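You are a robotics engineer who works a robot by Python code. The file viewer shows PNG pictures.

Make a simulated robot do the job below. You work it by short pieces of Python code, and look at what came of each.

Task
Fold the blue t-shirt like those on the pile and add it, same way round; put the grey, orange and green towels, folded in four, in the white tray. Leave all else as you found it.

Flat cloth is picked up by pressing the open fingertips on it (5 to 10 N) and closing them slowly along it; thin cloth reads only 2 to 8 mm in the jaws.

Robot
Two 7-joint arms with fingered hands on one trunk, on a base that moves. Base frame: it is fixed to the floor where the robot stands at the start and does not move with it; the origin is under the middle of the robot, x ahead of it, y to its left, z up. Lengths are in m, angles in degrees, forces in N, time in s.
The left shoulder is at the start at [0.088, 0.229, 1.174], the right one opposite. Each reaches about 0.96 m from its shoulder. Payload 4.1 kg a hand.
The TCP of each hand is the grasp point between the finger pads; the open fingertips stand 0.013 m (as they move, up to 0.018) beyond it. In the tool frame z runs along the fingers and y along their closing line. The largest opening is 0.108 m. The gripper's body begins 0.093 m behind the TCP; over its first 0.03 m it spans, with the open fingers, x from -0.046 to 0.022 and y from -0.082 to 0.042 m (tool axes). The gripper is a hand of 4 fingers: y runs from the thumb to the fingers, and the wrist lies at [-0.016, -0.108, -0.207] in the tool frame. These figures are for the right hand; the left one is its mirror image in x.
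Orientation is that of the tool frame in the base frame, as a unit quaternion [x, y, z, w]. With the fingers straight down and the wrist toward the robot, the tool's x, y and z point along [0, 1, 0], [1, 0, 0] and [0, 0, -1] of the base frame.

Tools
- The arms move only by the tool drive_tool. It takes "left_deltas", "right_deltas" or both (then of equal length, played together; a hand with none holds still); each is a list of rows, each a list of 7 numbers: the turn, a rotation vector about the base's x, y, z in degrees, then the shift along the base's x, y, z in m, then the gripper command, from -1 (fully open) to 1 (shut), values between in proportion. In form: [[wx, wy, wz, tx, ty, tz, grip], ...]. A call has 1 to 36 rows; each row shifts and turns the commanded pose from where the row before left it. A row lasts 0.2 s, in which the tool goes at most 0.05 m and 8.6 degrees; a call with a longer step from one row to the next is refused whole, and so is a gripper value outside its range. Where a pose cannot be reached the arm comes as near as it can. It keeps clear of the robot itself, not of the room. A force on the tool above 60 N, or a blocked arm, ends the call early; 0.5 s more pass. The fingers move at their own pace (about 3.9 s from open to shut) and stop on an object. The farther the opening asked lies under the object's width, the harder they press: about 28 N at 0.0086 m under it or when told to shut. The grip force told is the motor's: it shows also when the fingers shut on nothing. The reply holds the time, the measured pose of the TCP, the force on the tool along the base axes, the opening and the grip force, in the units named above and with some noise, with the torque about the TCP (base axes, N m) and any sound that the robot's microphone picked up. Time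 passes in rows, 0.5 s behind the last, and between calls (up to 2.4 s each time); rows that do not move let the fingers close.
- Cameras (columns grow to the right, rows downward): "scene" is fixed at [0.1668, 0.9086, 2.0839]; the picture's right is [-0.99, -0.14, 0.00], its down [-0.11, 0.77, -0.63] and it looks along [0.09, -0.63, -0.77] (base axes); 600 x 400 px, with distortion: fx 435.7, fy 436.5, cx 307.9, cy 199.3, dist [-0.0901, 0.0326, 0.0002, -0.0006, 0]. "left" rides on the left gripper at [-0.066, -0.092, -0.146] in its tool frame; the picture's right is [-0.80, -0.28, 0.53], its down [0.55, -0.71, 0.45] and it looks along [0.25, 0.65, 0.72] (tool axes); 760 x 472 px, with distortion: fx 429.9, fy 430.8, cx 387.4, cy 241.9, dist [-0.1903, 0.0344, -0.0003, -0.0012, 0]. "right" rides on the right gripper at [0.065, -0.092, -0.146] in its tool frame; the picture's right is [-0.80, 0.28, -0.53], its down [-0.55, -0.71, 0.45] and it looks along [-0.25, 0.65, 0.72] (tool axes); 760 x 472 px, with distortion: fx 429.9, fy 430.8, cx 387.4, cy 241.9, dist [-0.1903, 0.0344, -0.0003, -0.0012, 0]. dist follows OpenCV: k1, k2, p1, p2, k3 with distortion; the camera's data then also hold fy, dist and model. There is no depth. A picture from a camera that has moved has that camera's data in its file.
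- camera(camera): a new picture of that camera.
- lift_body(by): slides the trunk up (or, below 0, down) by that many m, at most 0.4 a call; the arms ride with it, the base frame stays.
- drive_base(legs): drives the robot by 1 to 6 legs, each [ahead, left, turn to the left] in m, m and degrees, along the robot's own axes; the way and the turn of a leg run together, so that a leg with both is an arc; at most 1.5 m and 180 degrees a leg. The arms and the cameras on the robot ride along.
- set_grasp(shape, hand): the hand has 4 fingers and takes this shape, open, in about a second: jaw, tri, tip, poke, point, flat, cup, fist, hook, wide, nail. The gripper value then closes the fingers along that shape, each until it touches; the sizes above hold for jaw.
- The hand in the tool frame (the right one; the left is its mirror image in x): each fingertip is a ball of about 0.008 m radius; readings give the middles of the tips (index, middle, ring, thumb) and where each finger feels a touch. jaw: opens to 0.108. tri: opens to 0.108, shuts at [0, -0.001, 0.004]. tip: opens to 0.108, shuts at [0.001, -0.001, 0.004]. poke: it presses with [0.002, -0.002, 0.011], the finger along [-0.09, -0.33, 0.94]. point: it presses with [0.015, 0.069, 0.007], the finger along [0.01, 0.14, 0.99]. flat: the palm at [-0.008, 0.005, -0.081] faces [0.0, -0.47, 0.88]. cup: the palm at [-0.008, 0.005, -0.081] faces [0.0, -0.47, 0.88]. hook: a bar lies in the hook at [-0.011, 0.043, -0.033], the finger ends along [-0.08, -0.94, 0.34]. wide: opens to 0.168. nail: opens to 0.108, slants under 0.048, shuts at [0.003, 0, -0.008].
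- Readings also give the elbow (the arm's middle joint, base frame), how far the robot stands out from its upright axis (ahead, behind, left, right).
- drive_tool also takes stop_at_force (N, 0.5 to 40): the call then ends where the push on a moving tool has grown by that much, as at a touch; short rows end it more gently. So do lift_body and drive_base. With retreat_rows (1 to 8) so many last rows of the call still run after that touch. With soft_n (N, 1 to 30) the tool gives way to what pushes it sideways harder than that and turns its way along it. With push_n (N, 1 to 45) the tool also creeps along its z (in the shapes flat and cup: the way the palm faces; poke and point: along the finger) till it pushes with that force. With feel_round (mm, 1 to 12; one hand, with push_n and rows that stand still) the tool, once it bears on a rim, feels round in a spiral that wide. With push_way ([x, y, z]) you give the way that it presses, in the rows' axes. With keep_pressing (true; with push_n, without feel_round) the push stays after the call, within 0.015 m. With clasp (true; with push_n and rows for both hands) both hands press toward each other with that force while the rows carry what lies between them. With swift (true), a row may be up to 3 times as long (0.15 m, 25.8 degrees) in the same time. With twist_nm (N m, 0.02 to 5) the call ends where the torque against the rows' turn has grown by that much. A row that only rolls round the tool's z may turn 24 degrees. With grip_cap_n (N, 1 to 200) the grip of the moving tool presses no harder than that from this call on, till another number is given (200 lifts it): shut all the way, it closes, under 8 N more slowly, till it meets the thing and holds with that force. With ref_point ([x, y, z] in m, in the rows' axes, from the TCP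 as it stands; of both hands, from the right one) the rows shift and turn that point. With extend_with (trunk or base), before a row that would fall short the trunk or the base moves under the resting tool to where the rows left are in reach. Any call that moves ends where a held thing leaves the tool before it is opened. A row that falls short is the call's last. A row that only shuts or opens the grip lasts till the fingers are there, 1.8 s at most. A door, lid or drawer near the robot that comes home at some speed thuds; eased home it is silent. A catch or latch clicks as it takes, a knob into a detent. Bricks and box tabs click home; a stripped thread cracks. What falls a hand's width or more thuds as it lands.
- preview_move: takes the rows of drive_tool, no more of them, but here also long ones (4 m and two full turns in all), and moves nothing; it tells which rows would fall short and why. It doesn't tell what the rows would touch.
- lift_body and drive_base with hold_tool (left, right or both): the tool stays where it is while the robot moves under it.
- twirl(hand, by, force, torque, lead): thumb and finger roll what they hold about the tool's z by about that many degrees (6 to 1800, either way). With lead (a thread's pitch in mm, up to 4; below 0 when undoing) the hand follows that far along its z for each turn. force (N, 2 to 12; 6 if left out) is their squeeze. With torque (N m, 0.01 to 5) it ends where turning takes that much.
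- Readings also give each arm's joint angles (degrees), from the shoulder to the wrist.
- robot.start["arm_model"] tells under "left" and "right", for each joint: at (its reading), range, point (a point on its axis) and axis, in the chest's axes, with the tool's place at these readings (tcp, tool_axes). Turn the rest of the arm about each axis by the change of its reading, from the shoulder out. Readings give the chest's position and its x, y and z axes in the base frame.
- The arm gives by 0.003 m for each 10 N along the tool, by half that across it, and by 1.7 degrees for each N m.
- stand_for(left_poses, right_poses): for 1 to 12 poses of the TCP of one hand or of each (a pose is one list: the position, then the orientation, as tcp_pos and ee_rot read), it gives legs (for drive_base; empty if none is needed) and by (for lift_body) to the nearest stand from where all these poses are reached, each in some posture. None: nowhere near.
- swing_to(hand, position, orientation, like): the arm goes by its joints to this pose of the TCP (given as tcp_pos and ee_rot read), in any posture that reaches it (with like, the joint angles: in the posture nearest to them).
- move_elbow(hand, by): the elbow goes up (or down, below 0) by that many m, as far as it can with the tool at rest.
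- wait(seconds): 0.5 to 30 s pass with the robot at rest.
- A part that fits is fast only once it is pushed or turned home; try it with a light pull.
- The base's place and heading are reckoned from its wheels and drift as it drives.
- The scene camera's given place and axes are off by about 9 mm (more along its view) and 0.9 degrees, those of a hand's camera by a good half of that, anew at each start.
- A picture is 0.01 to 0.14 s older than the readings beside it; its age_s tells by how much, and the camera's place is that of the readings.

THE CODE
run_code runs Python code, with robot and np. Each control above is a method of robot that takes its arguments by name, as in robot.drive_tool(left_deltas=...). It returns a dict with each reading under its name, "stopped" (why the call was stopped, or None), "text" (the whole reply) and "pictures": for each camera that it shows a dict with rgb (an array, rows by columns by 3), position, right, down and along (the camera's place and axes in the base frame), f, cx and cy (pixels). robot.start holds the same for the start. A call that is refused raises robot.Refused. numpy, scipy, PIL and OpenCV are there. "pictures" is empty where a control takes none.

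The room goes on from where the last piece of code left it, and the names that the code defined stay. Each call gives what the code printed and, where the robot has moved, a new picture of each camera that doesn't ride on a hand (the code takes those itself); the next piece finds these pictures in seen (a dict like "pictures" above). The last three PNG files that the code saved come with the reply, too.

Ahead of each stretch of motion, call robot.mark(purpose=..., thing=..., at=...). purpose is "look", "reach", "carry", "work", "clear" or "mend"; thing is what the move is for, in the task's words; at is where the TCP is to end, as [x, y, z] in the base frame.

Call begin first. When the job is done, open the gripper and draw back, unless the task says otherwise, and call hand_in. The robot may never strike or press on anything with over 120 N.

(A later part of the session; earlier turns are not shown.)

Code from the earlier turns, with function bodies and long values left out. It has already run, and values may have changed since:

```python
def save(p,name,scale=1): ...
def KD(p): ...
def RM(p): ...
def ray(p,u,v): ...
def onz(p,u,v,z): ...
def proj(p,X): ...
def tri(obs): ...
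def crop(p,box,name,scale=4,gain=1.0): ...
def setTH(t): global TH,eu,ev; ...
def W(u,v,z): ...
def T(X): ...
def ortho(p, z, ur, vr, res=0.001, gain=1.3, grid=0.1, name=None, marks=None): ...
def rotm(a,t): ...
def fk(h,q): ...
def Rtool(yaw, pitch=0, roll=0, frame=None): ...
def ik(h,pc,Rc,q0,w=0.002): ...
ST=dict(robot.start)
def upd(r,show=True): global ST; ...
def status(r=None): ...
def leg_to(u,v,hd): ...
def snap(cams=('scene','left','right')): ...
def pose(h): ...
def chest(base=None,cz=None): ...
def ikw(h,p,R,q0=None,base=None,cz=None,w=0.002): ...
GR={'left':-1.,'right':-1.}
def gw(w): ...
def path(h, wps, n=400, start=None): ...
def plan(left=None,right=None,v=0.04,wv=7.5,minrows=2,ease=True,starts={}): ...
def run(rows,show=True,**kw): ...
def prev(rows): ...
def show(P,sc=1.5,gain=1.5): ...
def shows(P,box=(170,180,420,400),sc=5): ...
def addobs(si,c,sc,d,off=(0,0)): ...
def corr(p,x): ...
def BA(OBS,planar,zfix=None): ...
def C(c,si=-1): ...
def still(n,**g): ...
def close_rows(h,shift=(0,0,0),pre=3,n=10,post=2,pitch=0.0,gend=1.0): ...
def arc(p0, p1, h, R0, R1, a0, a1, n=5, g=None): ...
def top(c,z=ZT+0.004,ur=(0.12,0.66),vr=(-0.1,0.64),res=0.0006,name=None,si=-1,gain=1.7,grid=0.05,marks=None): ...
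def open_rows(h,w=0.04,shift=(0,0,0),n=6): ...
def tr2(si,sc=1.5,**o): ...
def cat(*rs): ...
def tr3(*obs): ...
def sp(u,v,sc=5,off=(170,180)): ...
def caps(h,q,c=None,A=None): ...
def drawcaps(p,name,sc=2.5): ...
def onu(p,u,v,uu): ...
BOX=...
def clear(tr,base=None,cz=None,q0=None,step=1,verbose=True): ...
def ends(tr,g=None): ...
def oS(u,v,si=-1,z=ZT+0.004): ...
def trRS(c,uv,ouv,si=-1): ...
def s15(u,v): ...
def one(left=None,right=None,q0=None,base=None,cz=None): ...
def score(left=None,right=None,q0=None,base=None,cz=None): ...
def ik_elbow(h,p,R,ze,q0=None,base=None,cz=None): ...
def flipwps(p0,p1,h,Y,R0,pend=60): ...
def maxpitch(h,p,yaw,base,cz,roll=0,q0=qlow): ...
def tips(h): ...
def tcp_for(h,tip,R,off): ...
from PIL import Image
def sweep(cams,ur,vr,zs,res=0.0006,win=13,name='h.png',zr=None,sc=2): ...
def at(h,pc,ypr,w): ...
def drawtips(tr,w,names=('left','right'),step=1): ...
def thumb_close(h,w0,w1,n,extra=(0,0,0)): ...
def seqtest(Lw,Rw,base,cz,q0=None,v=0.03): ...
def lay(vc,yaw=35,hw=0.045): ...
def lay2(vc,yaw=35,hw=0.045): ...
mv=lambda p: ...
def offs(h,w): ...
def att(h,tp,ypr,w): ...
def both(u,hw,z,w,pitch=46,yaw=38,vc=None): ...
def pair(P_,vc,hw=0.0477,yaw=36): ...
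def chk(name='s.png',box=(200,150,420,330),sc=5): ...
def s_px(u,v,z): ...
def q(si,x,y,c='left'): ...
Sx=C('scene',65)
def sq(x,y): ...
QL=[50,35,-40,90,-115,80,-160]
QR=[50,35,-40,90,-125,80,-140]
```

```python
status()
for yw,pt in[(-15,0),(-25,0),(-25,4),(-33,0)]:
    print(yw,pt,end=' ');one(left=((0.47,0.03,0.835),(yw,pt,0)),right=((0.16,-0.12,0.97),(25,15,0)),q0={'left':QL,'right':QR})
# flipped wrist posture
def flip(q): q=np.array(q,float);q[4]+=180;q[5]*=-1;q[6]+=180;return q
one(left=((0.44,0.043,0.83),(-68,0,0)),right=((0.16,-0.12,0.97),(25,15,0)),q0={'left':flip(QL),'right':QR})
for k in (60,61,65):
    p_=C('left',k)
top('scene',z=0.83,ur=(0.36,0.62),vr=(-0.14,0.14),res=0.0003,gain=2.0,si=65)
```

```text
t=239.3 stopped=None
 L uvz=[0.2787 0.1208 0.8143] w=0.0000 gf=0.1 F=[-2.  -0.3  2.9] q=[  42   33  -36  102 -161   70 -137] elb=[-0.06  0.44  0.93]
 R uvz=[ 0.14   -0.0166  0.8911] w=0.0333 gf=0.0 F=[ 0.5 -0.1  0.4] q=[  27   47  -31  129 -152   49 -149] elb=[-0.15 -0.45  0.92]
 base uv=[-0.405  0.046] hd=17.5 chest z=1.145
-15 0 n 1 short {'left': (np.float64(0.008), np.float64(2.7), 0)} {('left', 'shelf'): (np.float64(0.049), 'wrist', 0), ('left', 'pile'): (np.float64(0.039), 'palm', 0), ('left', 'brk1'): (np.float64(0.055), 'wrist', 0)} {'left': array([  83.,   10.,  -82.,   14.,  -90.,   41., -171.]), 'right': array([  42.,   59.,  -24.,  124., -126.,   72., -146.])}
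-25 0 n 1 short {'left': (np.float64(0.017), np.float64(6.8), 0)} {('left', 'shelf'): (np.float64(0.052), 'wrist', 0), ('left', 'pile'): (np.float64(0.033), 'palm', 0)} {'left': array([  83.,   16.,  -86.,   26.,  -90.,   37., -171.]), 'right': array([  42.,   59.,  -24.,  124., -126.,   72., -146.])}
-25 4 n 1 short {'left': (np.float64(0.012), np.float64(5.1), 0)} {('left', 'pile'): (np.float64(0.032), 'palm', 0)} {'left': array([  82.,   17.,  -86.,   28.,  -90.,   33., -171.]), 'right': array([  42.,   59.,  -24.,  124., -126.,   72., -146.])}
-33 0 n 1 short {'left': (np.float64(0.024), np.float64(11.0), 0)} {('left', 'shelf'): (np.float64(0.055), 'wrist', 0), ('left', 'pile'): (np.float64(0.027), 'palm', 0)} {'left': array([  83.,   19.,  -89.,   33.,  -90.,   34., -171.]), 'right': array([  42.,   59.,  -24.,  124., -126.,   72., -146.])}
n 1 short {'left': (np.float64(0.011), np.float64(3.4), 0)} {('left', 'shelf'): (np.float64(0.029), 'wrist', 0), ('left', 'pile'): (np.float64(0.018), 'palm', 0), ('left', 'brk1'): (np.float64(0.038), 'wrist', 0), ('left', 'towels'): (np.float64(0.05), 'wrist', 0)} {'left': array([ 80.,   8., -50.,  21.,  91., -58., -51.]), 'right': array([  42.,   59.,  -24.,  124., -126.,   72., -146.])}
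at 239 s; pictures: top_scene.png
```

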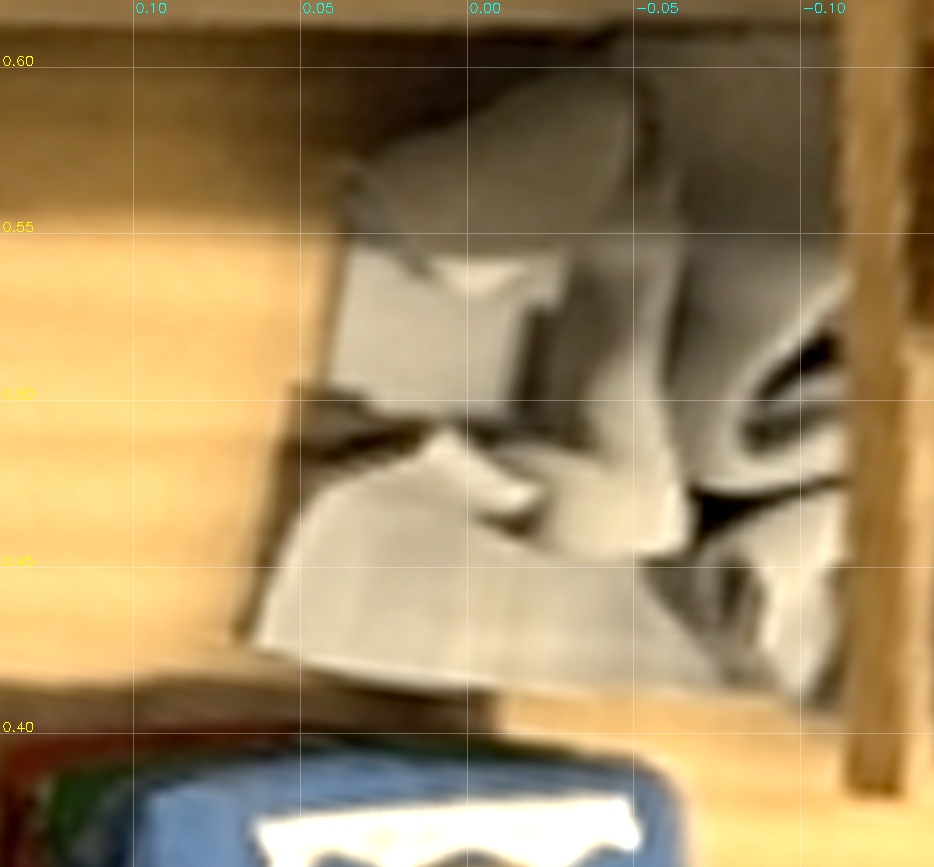

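```python
for b in[(-0.30,0.0,0),(-0.27,0.0,0),(-0.27,0.046,0),(-0.24,0.02,0),(-0.27,0.03,-8)]:
  for yw in(-32,-42):
    print(b,yw,end=' ');one(left=((0.452,0.04,0.83),(yw,1,0)),right=((0.402,-0.166,0.83),(15,1,0)),base=b,q0={'left':QL,'right':QR})
```

```text
(-0.3, 0.0, 0) -32 n 1 short {} {('left', 'shelf'): (np.float64(0.056), 'wrist', 0), ('left', 'pile'): (np.float64(0.034), 'palm', 0), ('left', 'brk1'): (np.float64(0.057), 'wrist', 0), ('right', 'shelf'): (np.float64(0.054), 'wrist', 0), ('right', 'trayL'): (np.float64(0.025), 'palm', 0), ('right', 'trayF'): (np.float64(0.055), 'palm', 0)} {'left': array([  64.,   32.,  -53.,   65., -118.,   55., -171.]), 'right': array([  50.,   44.,  -39.,   87., -132.,   67., -153.])}
(-0.3, 0.0, 0) -42 n 1 short {'left': (np.float64(0.006), np.float64(4.6), 0)} {('left', 'shelf'): (np.float64(0.057), 'wrist', 0), ('left', 'pile'): (np.float64(0.028), 'palm', 0), ('left', 'brk1'): (np.float64(0.059), 'wrist', 0), ('right', 'shelf'): (np.float64(0.054), 'wrist', 0), ('right', 'trayL'): (np.float64(0.025), 'palm', 0), ('right', 'trayF'): (np.float64(0.055), 'palm', 0)} {'left': array([  83.,   38.,  -93.,   66.,  -90.,   31., -171.]), 'right': array([  50.,   44.,  -39.,   87., -132.,   67., -153.])}
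(-0.27, 0.0, 0) -32 n 1 short {} {('left', 'shelf'): (np.float64(0.056), 'wrist', 0), ('left', 'pile'): (np.float64(0.034), 'palm', 0), ('left', 'brk1'): (np.float64(0.057), 'wrist', 0), ('right', 'shelf'): (np.float64(0.051), 'wrist', 0), ('right', 'trayL'): (np.float64(0.025), 'palm', 0), ('right', 'trayF'): (np.float64(0.055), 'palm', 0)} {'left': array([  56.,   31.,  -42.,   74., -128.,   63., -170.]), 'right': array([  47.,   46.,  -39.,   94., -133.,   69., -150.])}
(-0.27, 0.0, 0) -42 n 1 short {'left': (np.float64(0.002), np.float64(1.8), 0)} {('left', 'shelf'): (np.float64(0.057), 'wrist', 0), ('left', 'pile'): (np.float64(0.033), 'palm', 0), ('left', 'brk1'): (np.float64(0.057), 'wrist', 0), ('right', 'shelf'): (np.float64(0.051), 'wrist', 0), ('right', 'trayL'): (np.float64(0.025), 'palm', 0), ('right', 'trayF'): (np.float64(0.055), 'palm', 0)} {'left': array([  82.,   41.,  -92.,   71.,  -90.,   32., -171.]), 'right': array([  47.,   46.,  -39.,   94., -133.,   69., -150.])}
(-0.27, 0.046, 0) -32 n 1 short {} {('left', 'shelf'): (np.float64(0.054), 'wrist', 0), ('left', 'pile'): (np.float64(0.034), 'palm', 0), ('left', 'brk1'): (np.float64(0.055), 'wrist', 0), ('right', 'shelf'): (np.float64(0.055), 'wrist', 0), ('right', 'trayL'): (np.float64(0.025), 'palm', 0), ('right', 'trayF'): (np.float64(0.055), 'palm', 0)} {'left': array([  59.,   26.,  -43.,   71., -131.,   64., -167.]), 'right': array([  45.,   51.,  -37.,   93., -129.,   66., -154.])}
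(-0.27, 0.046, 0) -42 n 1 short {} {('left', 'shelf'): (np.float64(0.057), 'wrist', 0), ('left', 'pile'): (np.float64(0.035), 'palm', 0), ('left', 'brk1'): (np.float64(0.056), 'wrist', 0), ('right', 'shelf'): (np.float64(0.055), 'wrist', 0), ('right', 'trayL'): (np.float64(0.025), 'palm', 0), ('right', 'trayF'): (np.float64(0.055), 'palm', 0)} {'left': array([  82.,   35.,  -90.,   67.,  -90.,   34., -171.]), 'right': array([  45.,   51.,  -37.,   93., -129.,   66., -154.])}
(-0.24, 0.02, 0) -32 n 1 short {} {('left', 'shelf'): (np.float64(0.052), 'wrist', 0), ('left', 'pile'): (np.float64(0.034), 'palm', 0), ('left', 'brk1'): (np.float64(0.052), 'wrist', 0), ('right', 'shelf'): (np.float64(0.049), 'wrist', 0), ('right', 'trayL'): (np.float64(0.025), 'palm', 0), ('right', 'trayF'): (np.float64(0.055), 'palm', 0)} {'left': array([  56.,   31.,  -43.,   81., -130.,   66., -164.]), 'right': array([  44.,   50.,  -38.,  100., -132.,   70., -148.])}
(-0.24, 0.02, 0) -42 n 1 short {} {('left', 'shelf'): (np.float64(0.057), 'wrist', 0), ('left', 'pile'): (np.float64(0.036), 'palm', 0), ('left', 'brk1'): (np.float64(0.055), 'wrist', 0), ('right', 'shelf'): (np.float64(0.049), 'wrist', 0), ('right', 'trayL'): (np.float64(0.025), 'palm', 0), ('right', 'trayF'): (np.float64(0.055), 'palm', 0)} {'left': array([  66.,   38.,  -63.,   76., -110.,   50., -171.]), 'right': array([  44.,   50.,  -38.,  100., -132.,   70., -148.])}
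(-0.27, 0.03, -8) -32 n 1 short {} {('left', 'shelf'): (np.float64(0.052), 'wrist', 0), ('left', 'pile'): (np.float64(0.034), 'palm', 0), ('left', 'brk1'): (np.float64(0.052), 'wrist', 0), ('right', 'shelf'): (np.float64(0.056), 'wrist', 0), ('right', 'trayL'): (np.float64(0.025), 'palm', 0), ('right', 'trayF'): (np.float64(0.055), 'palm', 0)} {'left': array([  53.,   38.,  -40.,   81., -129.,   65., -163.]), 'right': array([  54.,   40.,  -45.,   86., -130.,   65., -155.])}
(-0.27, 0.03, -8) -42 n 1 short {} {('left', 'shelf'): (np.float64(0.057), 'wrist', 0), ('left', 'pile'): (np.float64(0.036), 'palm', 0), ('left', 'brk1'): (np.float64(0.055), 'wrist', 0), ('right', 'shelf'): (np.float64(0.056), 'wrist', 0), ('right', 'trayL'): (np.float64(0.025), 'palm', 0), ('right', 'trayF'): (np.float64(0.055), 'palm', 0)} {'left': array([  62.,   45.,  -60.,   77., -110.,   50., -171.]), 'right': array([  54.,   40.,  -45.,   86., -130.,   65., -155.])}
at 239 s; pictures: none, as the robot has not moved
```

```python
cl=T(pose('left')[0])
rows,tr=plan(left=[(cl+[0,0,0.04],None,-1),((0.262,0.108,0.90),Rtool(-20,14,0),-1),((0.245,0.085,0.94),Rtool(-30,12,0),-1)],
  right=[((0.145,-0.06,0.91),Rtool(30,28,0),gw(0.042)),((0.175,-0.135,0.93),Rtool(22,18,0),gw(0.042)),((0.205,-0.165,0.925),Rtool(16,10,0),gw(0.042))],v=0.03)
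qs=clear(tr);r=prev(rows)
one(left=((0.39,0.085,0.94),(-30,12,0)),right=((0.35,-0.165,0.925),(16,10,0)),base=(-0.26,0.046,0),q0=qs)
if 'every row' in r['text']:
    robot.mark(purpose='reach',thing='grey towel',at=list(W(0.452,0.04,0.83)))
    run(rows,show=False)
    r=robot.set_grasp(shape='jaw',hand='left');upd(r,False);GR['left']=-1
    r=robot.drive_base(legs=[leg_to(-0.26,0.046,17.6)]);upd(r)
    P=snap();show(P);shows(P,(200,160,380,300),6)
```

```text
n 9 short {} {('left', 'table'): (np.float64(0.051), 'palm', 0), ('left', 'pile'): (np.float64(-0.021), 'palm', 0), 'arms': (np.float64(0.048), 'cam', 'fing', 0)} {'left': array([  53.,   37.,  -33.,  103., -134.,   74., -155.]), 'right': array([  40.,   57.,  -25.,  114., -130.,   73., -147.])}
8 rows; every row is in reach
left fingertips at the last pose, as now bent (base frame): [[0.3, 0.123, 0.985], [0.316, 0.144, 0.982], [0.311, 0.168, 0.985], [0.251, 0.13, 0.98]]
right fingertips at the last pose, as now bent (base frame): [[0.262, -0.073, 0.925], [0.273, -0.089, 0.926], [0.282, -0.104, 0.93], [0.225, -0.111, 0.917]]
n 1 short {} {('left', 'shelf'): (np.float64(0.053), 'palm', 0), ('left', 'brk1'): (np.float64(0.059), 'palm', 0)} {'left': array([  53.,   37.,  -33.,  103., -134.,   74., -155.]), 'right': array([  39.,   57.,  -25.,  114., -130.,   73., -147.])}
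t=244.8 stopped=None
 L uvz=[0.3854 0.0861 0.9368] w=0.1049 gf=0.0 F=[-1.   0.2 -0.4] q=[  53   38  -34  104 -134   74 -154] elb=[0.13 0.45 1.  ]
 R uvz=[ 0.3456 -0.1641  0.9241] w=0.0400 gf=0.1 F=[ 0.1 -0.2  1. ] q=[  40   58  -25  115 -130   73 -147] elb=[ 0.03 -0.48  1.02]
 base uv=[-0.274  0.046] hd=17.8 chest z=1.145
snap 67
at 245 s; pictures: scene, l.png, r.png, s.png
```

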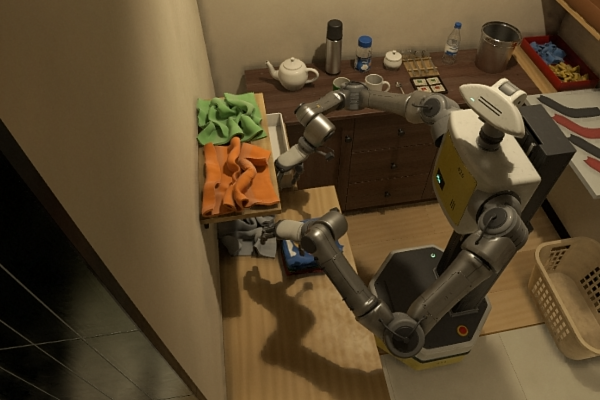

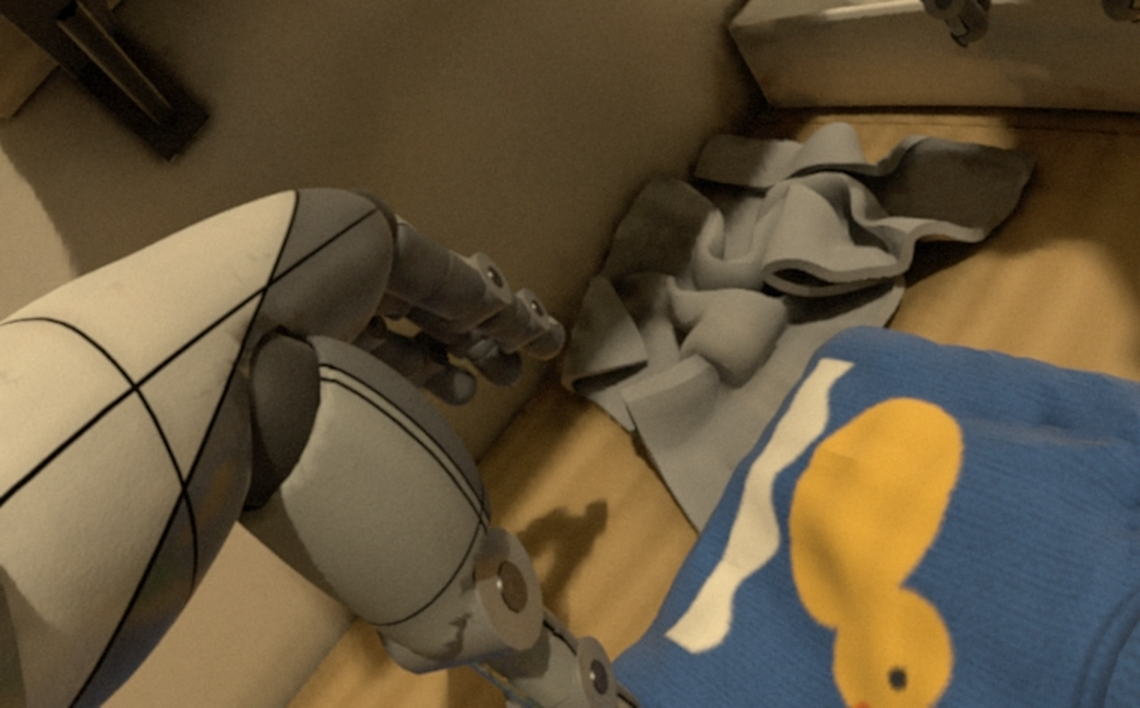

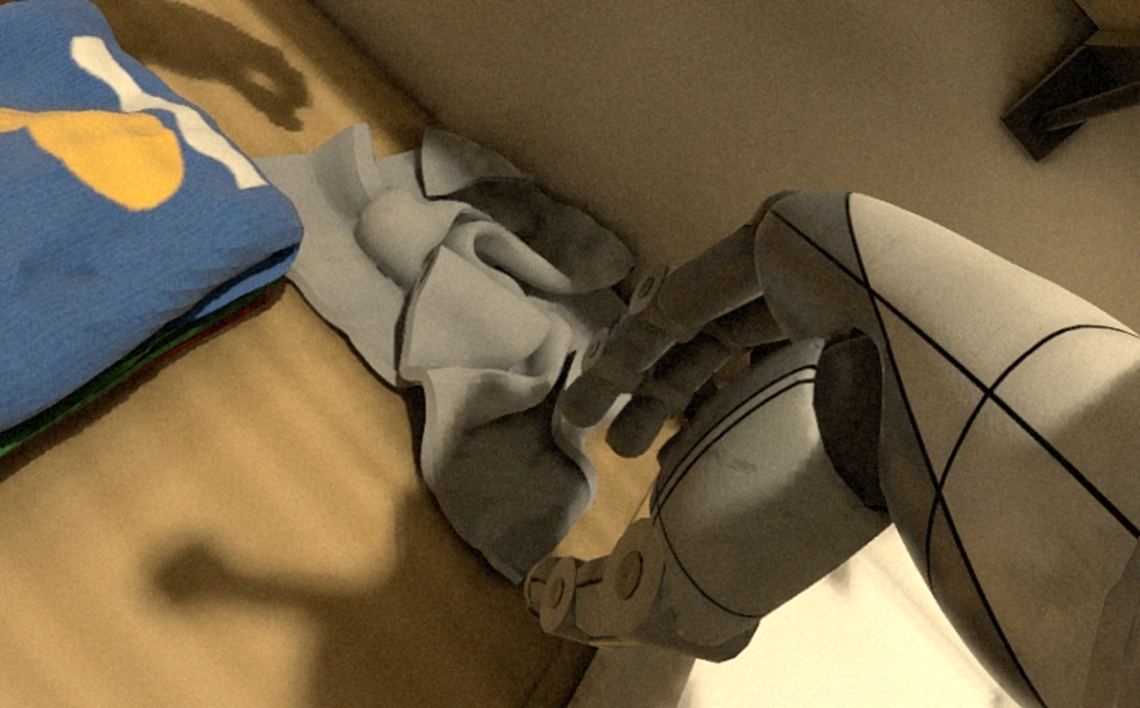

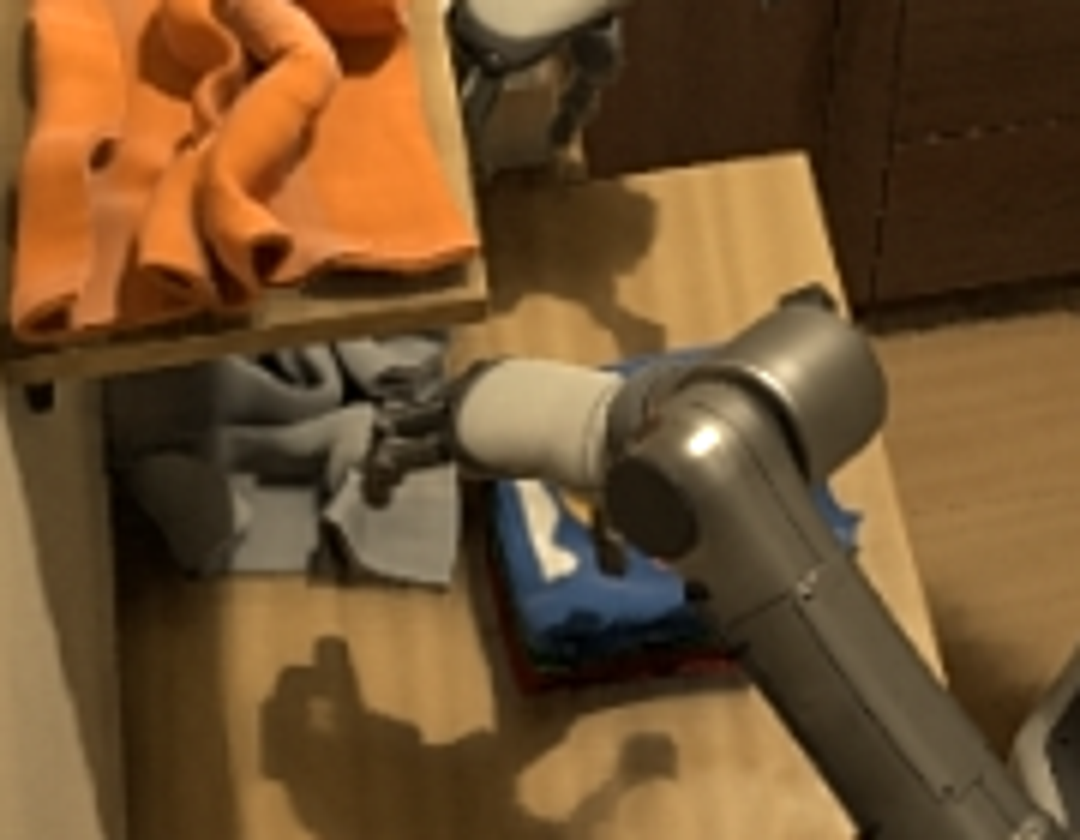

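```python
print('B');tr2(-1,L=(1037,155),R=(520,582))
print('near hump');tr2(-1,L=(985,238),R=(424,478))
print('right hump');tr2(-1,L=(918,138),R=(594,480))
print('flap apex');tr2(-1,L=(618,388),R=(365,125))
print('S tip');tr2(-1,L=(765,265),R=(440,248))
print('wave');tr2(-1,L=(853,364),R=(266,184));tr2(-1,L=(667,635),R=(98,37))
top('left',z=0.818,ur=(0.34,0.62),vr=(-0.25,0.14),res=0.0004,gain=2.2)
top('right',z=0.818,ur=(0.34,0.62),vr=(-0.25,0.14),res=0.0004,gain=1.8)
```

```text
B
[ 0.3763 -0.1862  0.8228] [0.0001, 0.0001]
near hump
[ 0.3819 -0.126   0.8211] [0.0005, 0.0005]
right hump
[ 0.444  -0.1852  0.8311] [0.0001, 0.0001]
flap apex
[0.4857 0.0312 0.859 ] [0.0025, 0.0025]
S tip
[ 0.4513 -0.054   0.8626] [0.0016, 0.0016]
wave
[ 0.371  -0.008   0.8843] [0.0033, 0.0033]
[0.3704 0.1032 0.8763] [0.0014, 0.0014]
at 245 s; pictures: top_left.png, top_right.png
```

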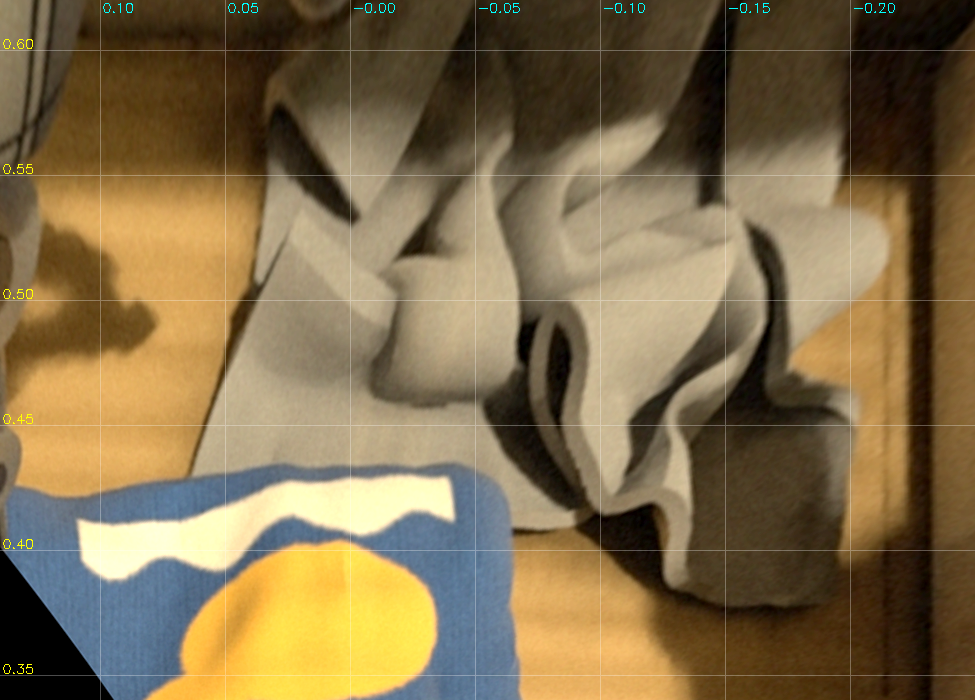

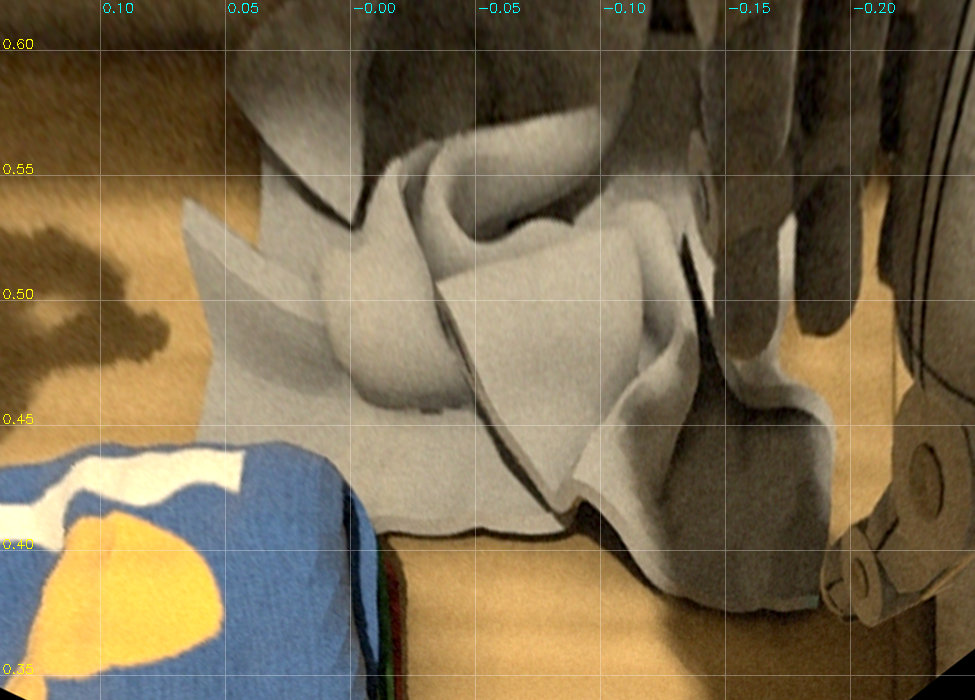

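```python
w=0.038;g=gw(w)
RL,RR=Rtool(-36,1.2,0),Rtool(15,1.2,0)
pL=(0.449,0.035,0.838);pR=(0.407,-0.161,0.835)
rows,tr=plan(left=[((0.412,0.068,0.935),Rtool(-33,9,0),g),((0.442,0.046,0.915),Rtool(-36,4,0),g),((0.451,0.036,0.875),RL,g),(pL,RL,g)],
  right=[((0.368,-0.163,0.915),Rtool(15,7,0),g),((0.395,-0.161,0.89),Rtool(15,3,0),g),((0.406,-0.161,0.86),RR,g),(pR,RR,g)],v=0.011)
for k in rows:
    for x in rows[k]: x[6]=g
qs=clear(tr);r=prev(rows)
if 'every row' in r['text']:
    run(rows,grip_cap_n=13)
    P=snap();show(P);print(tips('left'),tips('right'))
```

```text
n 17 short {} {('left', 'shelf'): (np.float64(-0.004), 'wrist', 9), ('left', 'pile'): (np.float64(0.038), 'palm', 16), ('left', 'brk1'): (np.float64(0.023), 'wrist', 11), ('left', 'towels'): (np.float64(0.018), 'wrist', 8), ('left', 'brk1b'): (np.float64(0.055), 'palm', 8), ('right', 'shelf'): (np.float64(0.027), 'wrist', 9), ('right', 'brk2'): (np.float64(0.054), 'wrist', 11), ('right', 'towels'): (np.float64(0.044), 'wrist', 9), ('right', 'trayL'): (np.float64(0.031), 'palm', 16)} {'left': array([  59.,   26.,  -42.,   73., -129.,   64., -171.]), 'right': array([  43.,   48.,  -33.,   94., -131.,   69., -156.])}
16 rows; every row is in reach
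left fingertips at the last pose, as now bent (base frame): [[0.471, 0.141, 0.836], [0.478, 0.159, 0.835], [0.484, 0.175, 0.84], [0.361, 0.195, 0.835]]
right fingertips at the last pose, as now bent (base frame): [[0.455, -0.007, 0.831], [0.465, -0.023, 0.832], [0.475, -0.038, 0.836], [0.412, -0.048, 0.832]]
t=249.0 stopped=None
 L uvz=[0.4482 0.0348 0.8386] w=0.0382 gf=0.0 F=[-1.1 -0.8  0.2] q=[  61   29  -47   74 -126   62 -168] elb=[0.16 0.38 1.01]
 R uvz=[ 0.4066 -0.1605  0.8364] w=0.0373 gf=0.2 F=[-0.9 -0.6 -0.8] q=[  43   49  -33   95 -131   70 -155] elb=[ 0.06 -0.44  0.99]
 base uv=[-0.274  0.046] hd=17.8 chest z=1.145
snap 68
[array([0.4637, 0.0125, 0.834 ]), array([0.4759, 0.0267, 0.8346]), array([0.4856, 0.0404, 0.8385]), array([0.4278, 0.0525, 0.8345])] [array([ 0.4305, -0.145 ,  0.832 ]), array([ 0.4352, -0.1626,  0.8331]), array([ 0.4402, -0.1807,  0.8371]), array([ 0.3814, -0.1693,  0.8336])]
at 249 s; pictures: scene, l.png, r.png
```

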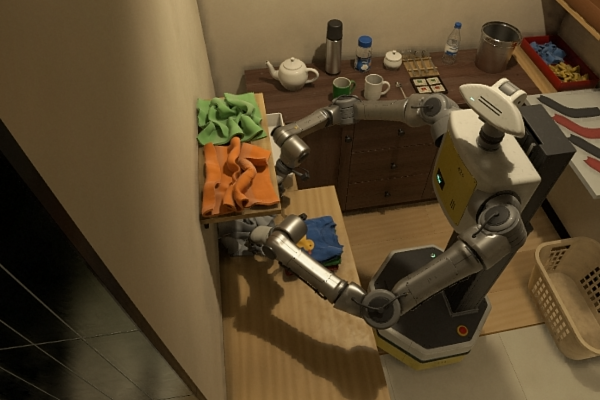

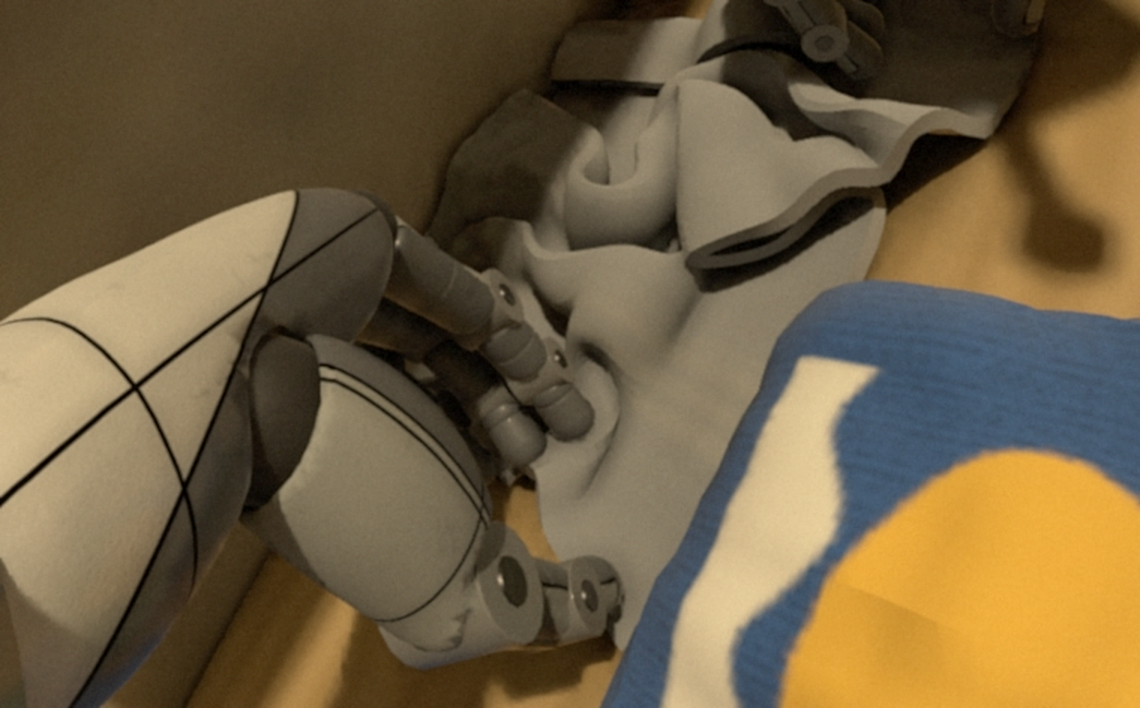

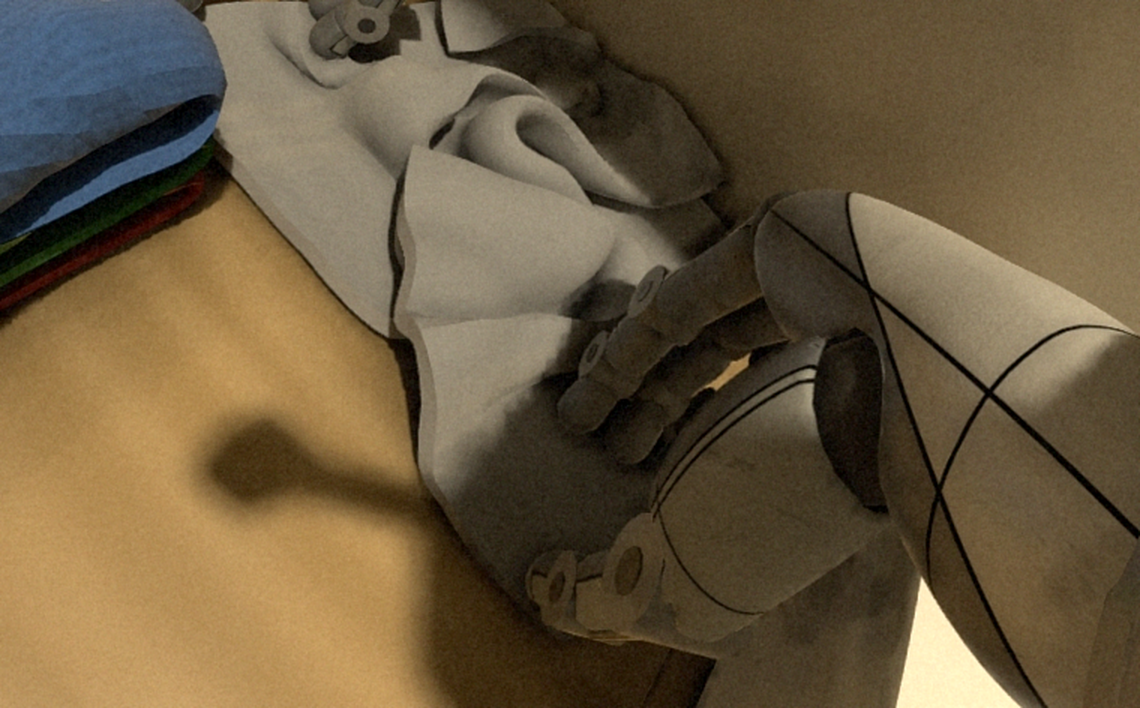

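```python
_clear=clear
import io,contextlib,re
def clear(tr,**k):
    global MINC,SHORT
    b=io.StringIO()
    with contextlib.redirect_stdout(b): qs=_clear(tr,**k)
    s=b.getvalue().replace('np.float64','');print(s.strip())
    v=[float(x) for x in re.findall(r": \(\((-?[0-9.]+)\), '",s)];MINC=min(v+[0.06]);SHORT='short {}' not in s
    return qs
def one(left=None,right=None,q0=None,base=None,cz=None):
    tr_={h:(np.array([W(*x[0])]),np.array([Rtool(*x[1])])) for h,x in(('left',left),('right',right)) if x}
    return clear(tr_,q0=q0,base=base,cz=cz)
one(left=(T(pose('left')[0]),(-36,1.2,0)));print(MINC)
print({k:v for k,v in ST.items() if 'sound' in k or 'touch' in k})
a=np.asarray(C('scene',65)['rgb']).astype(float)[85:225,190:285];b=np.asarray(C('scene',-1)['rgb']).astype(float)[85:225,190:285]
Image.fromarray(np.clip(np.hstack([a,b])*1.3,0,255).astype(np.uint8)).resize((1140,840),Image.BICUBIC).save('s.png')
crop(P['left'],(300,160,500,450),'l.png',4,2.2)
crop(P['right'],(120,0,340,110),'r.png',5,1.8)
```

```text
n 1 short {} {('left', 'shelf'): ((0.046), 'wrist', 0), ('left', 'pile'): ((0.038), 'palm', 0), ('left', 'brk1'): ((0.048), 'wrist', 0), ('right', 'shelf'): ((0.049), 'wrist', 0), ('right', 'trayL'): ((0.033), 'palm', 0)} {'left': array([  61.,   28.,  -47.,   73., -125.,   62., -168.])}
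0.033
{}
at 249 s; pictures: s.png, l.png, r.png
```

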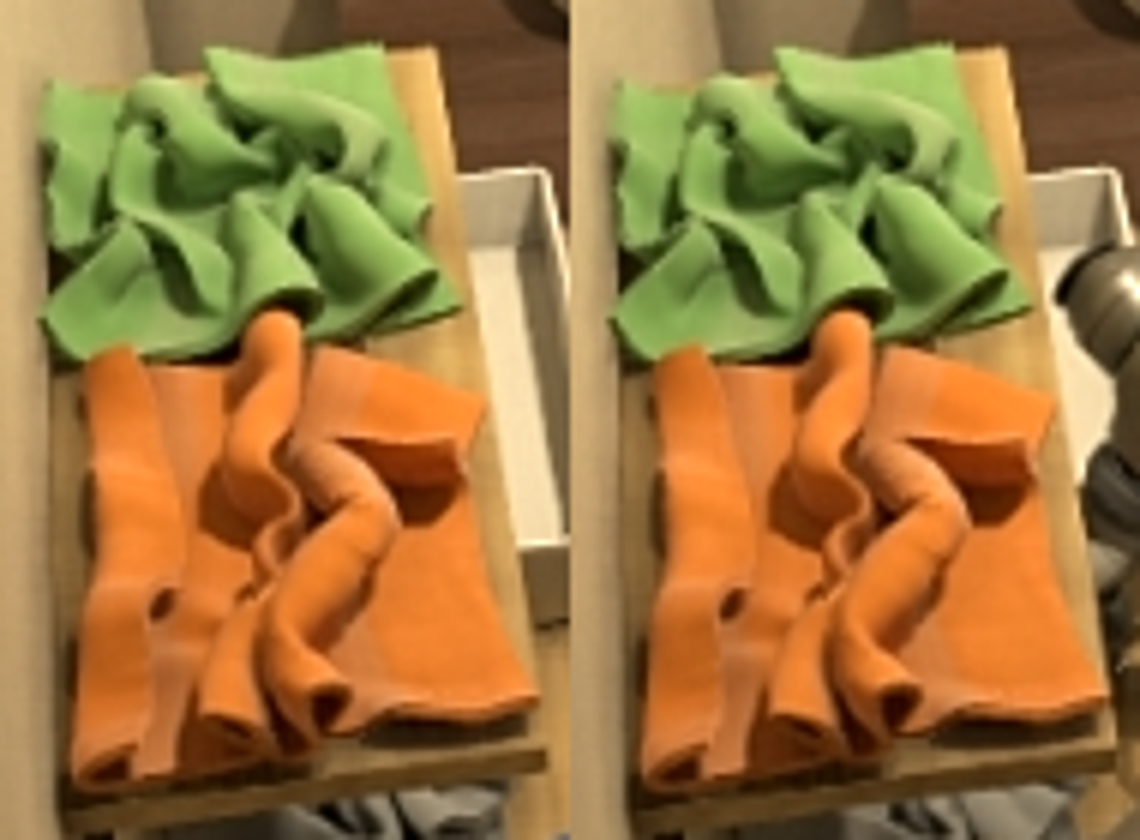

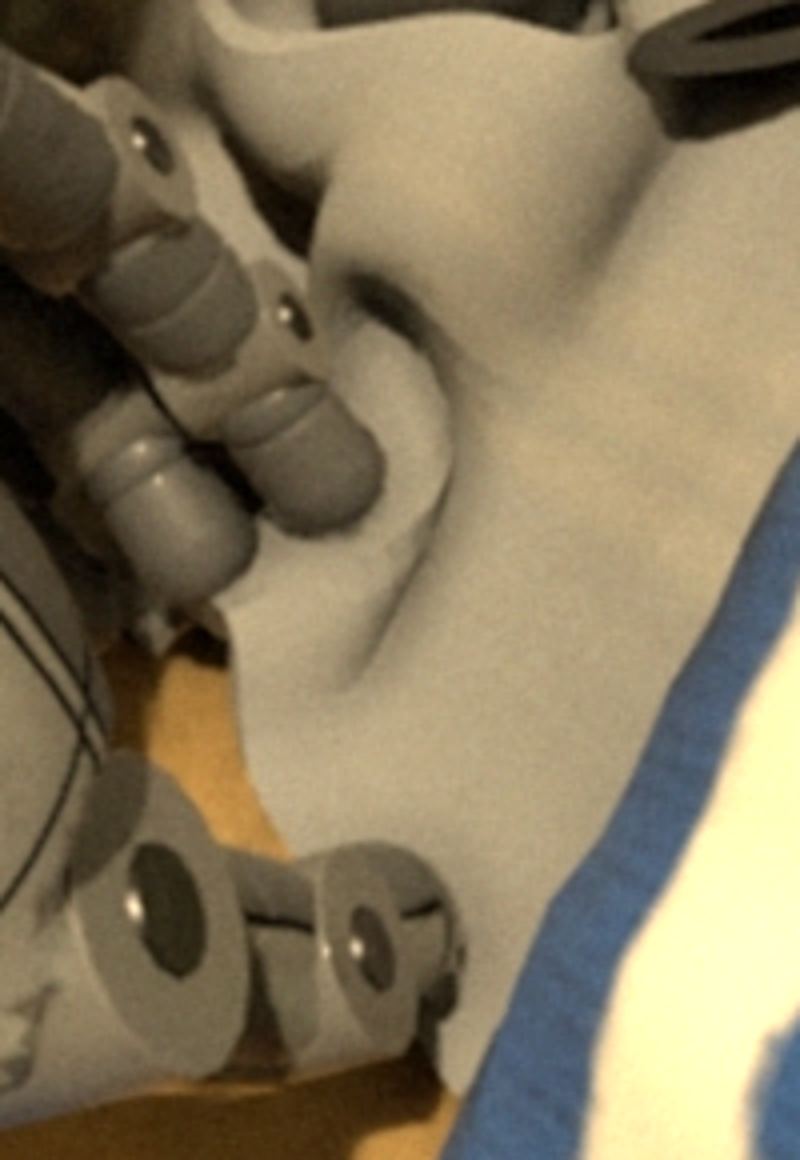

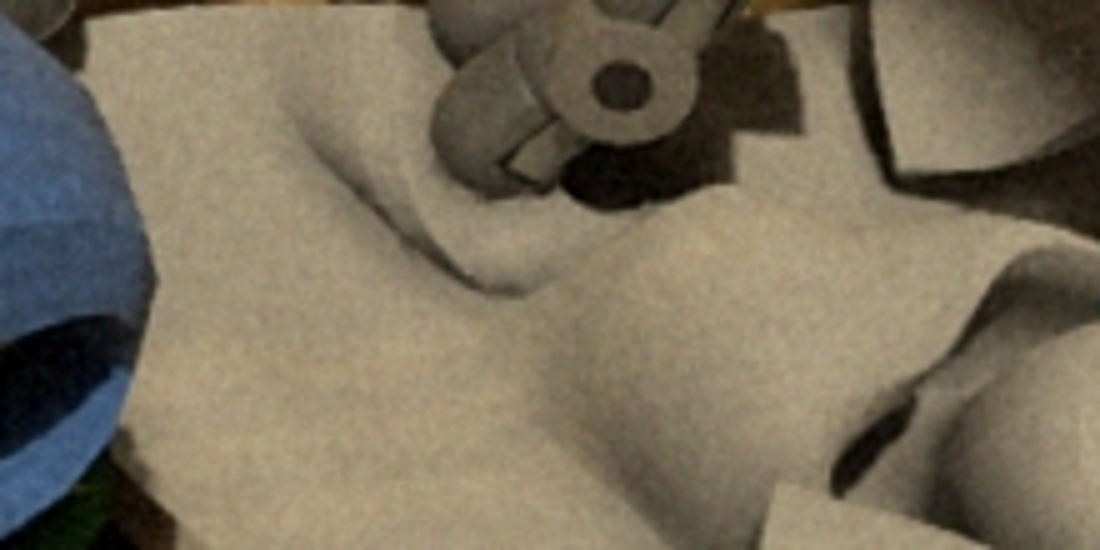

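```python
rows=dict(left_deltas=close_rows('left',(0.004,-0.002,0),pre=5,n=9,post=2),right_deltas=close_rows('right',(0,0,0),pre=5,n=9,post=2))
r=run(rows,push_n=7,grip_cap_n=13)
P=snap();show(P);print(tips('left'),tips('right'))
```

```text
t=254.5 stopped=None
 L uvz=[0.4521 0.032  0.8305] w=0.0142 gf=12.8 F=[-1.4 -0.3  6.9] q=[  61   28  -48   72 -126   60 -169] elb=[0.16 0.38 1.01]
 R uvz=[ 0.407  -0.1599  0.8285] w=0.0074 gf=12.6 F=[ 0.1 -0.4  7.9] q=[  43   49  -34   95 -132   68 -156] elb=[ 0.06 -0.44  0.99]
 base uv=[-0.274  0.046] hd=17.8 chest z=1.145
snap 69
[array([0.4568, 0.0189, 0.8275]), array([0.4689, 0.0321, 0.8278]), array([0.4764, 0.0484, 0.8299]), array([0.4459, 0.0341, 0.8302])] [array([ 0.4115, -0.1502,  0.8255]), array([ 0.4196, -0.1666,  0.826 ]), array([ 0.4213, -0.1856,  0.8286]), array([ 0.404 , -0.1587,  0.8283])]
at 255 s; pictures: scene, l.png, r.png
```

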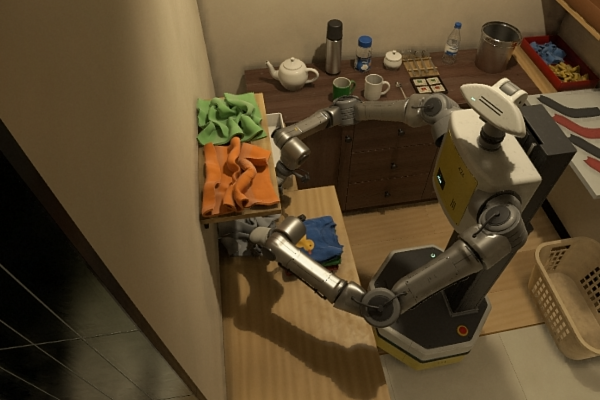

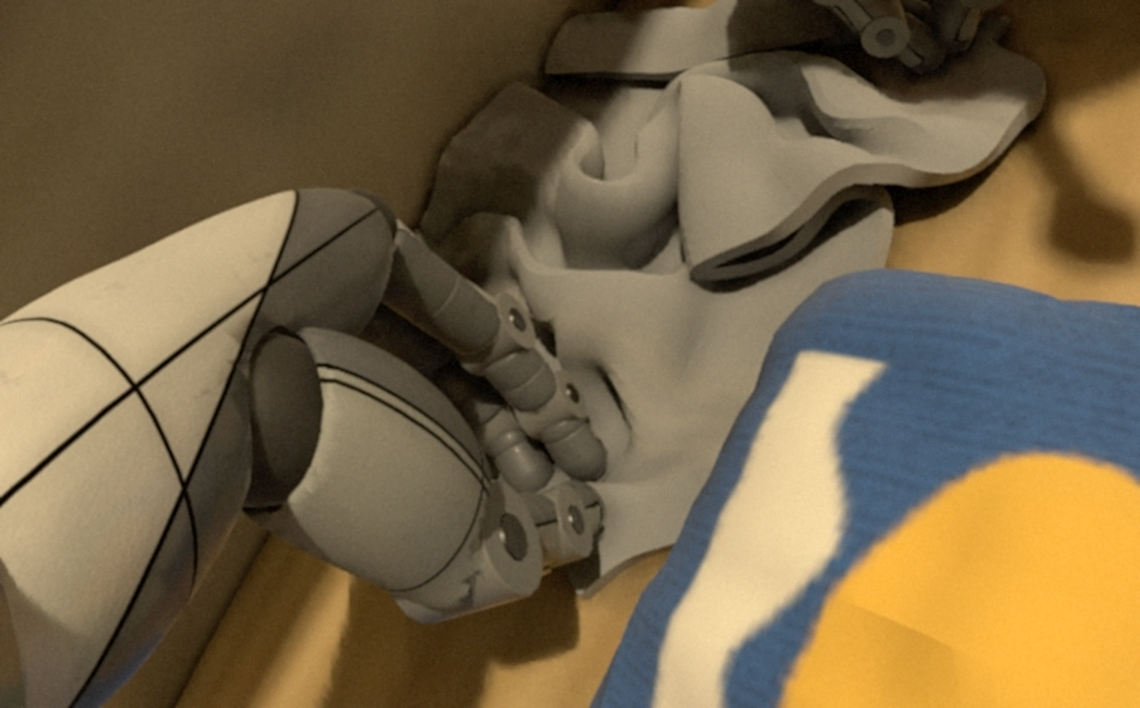

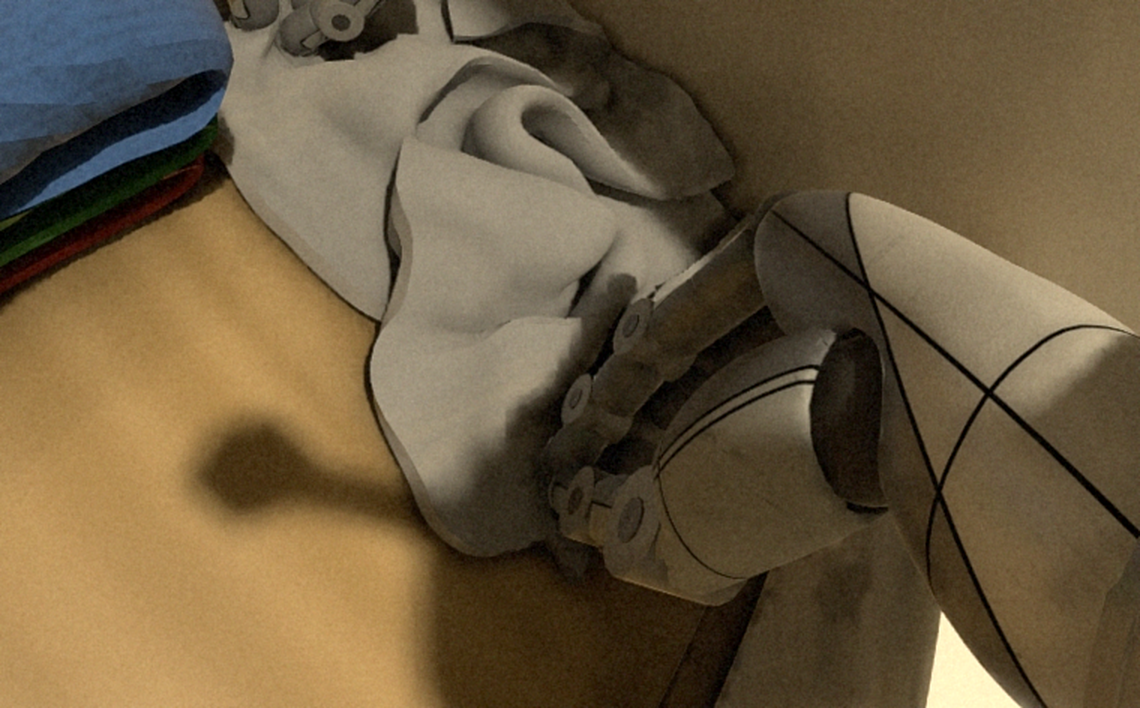

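```python
P=snap()
crop(P['left'],(290,230,470,420),'l.png',5.5,2.4)
crop(P['right'],(290,230,470,420),'r.png',5.5,2.8)
crop(P['left'],(500,0,720,110),'l2.png',5,2.6)
```

```text
snap 70
at 255 s; pictures: l.png, r.png, l2.png
```

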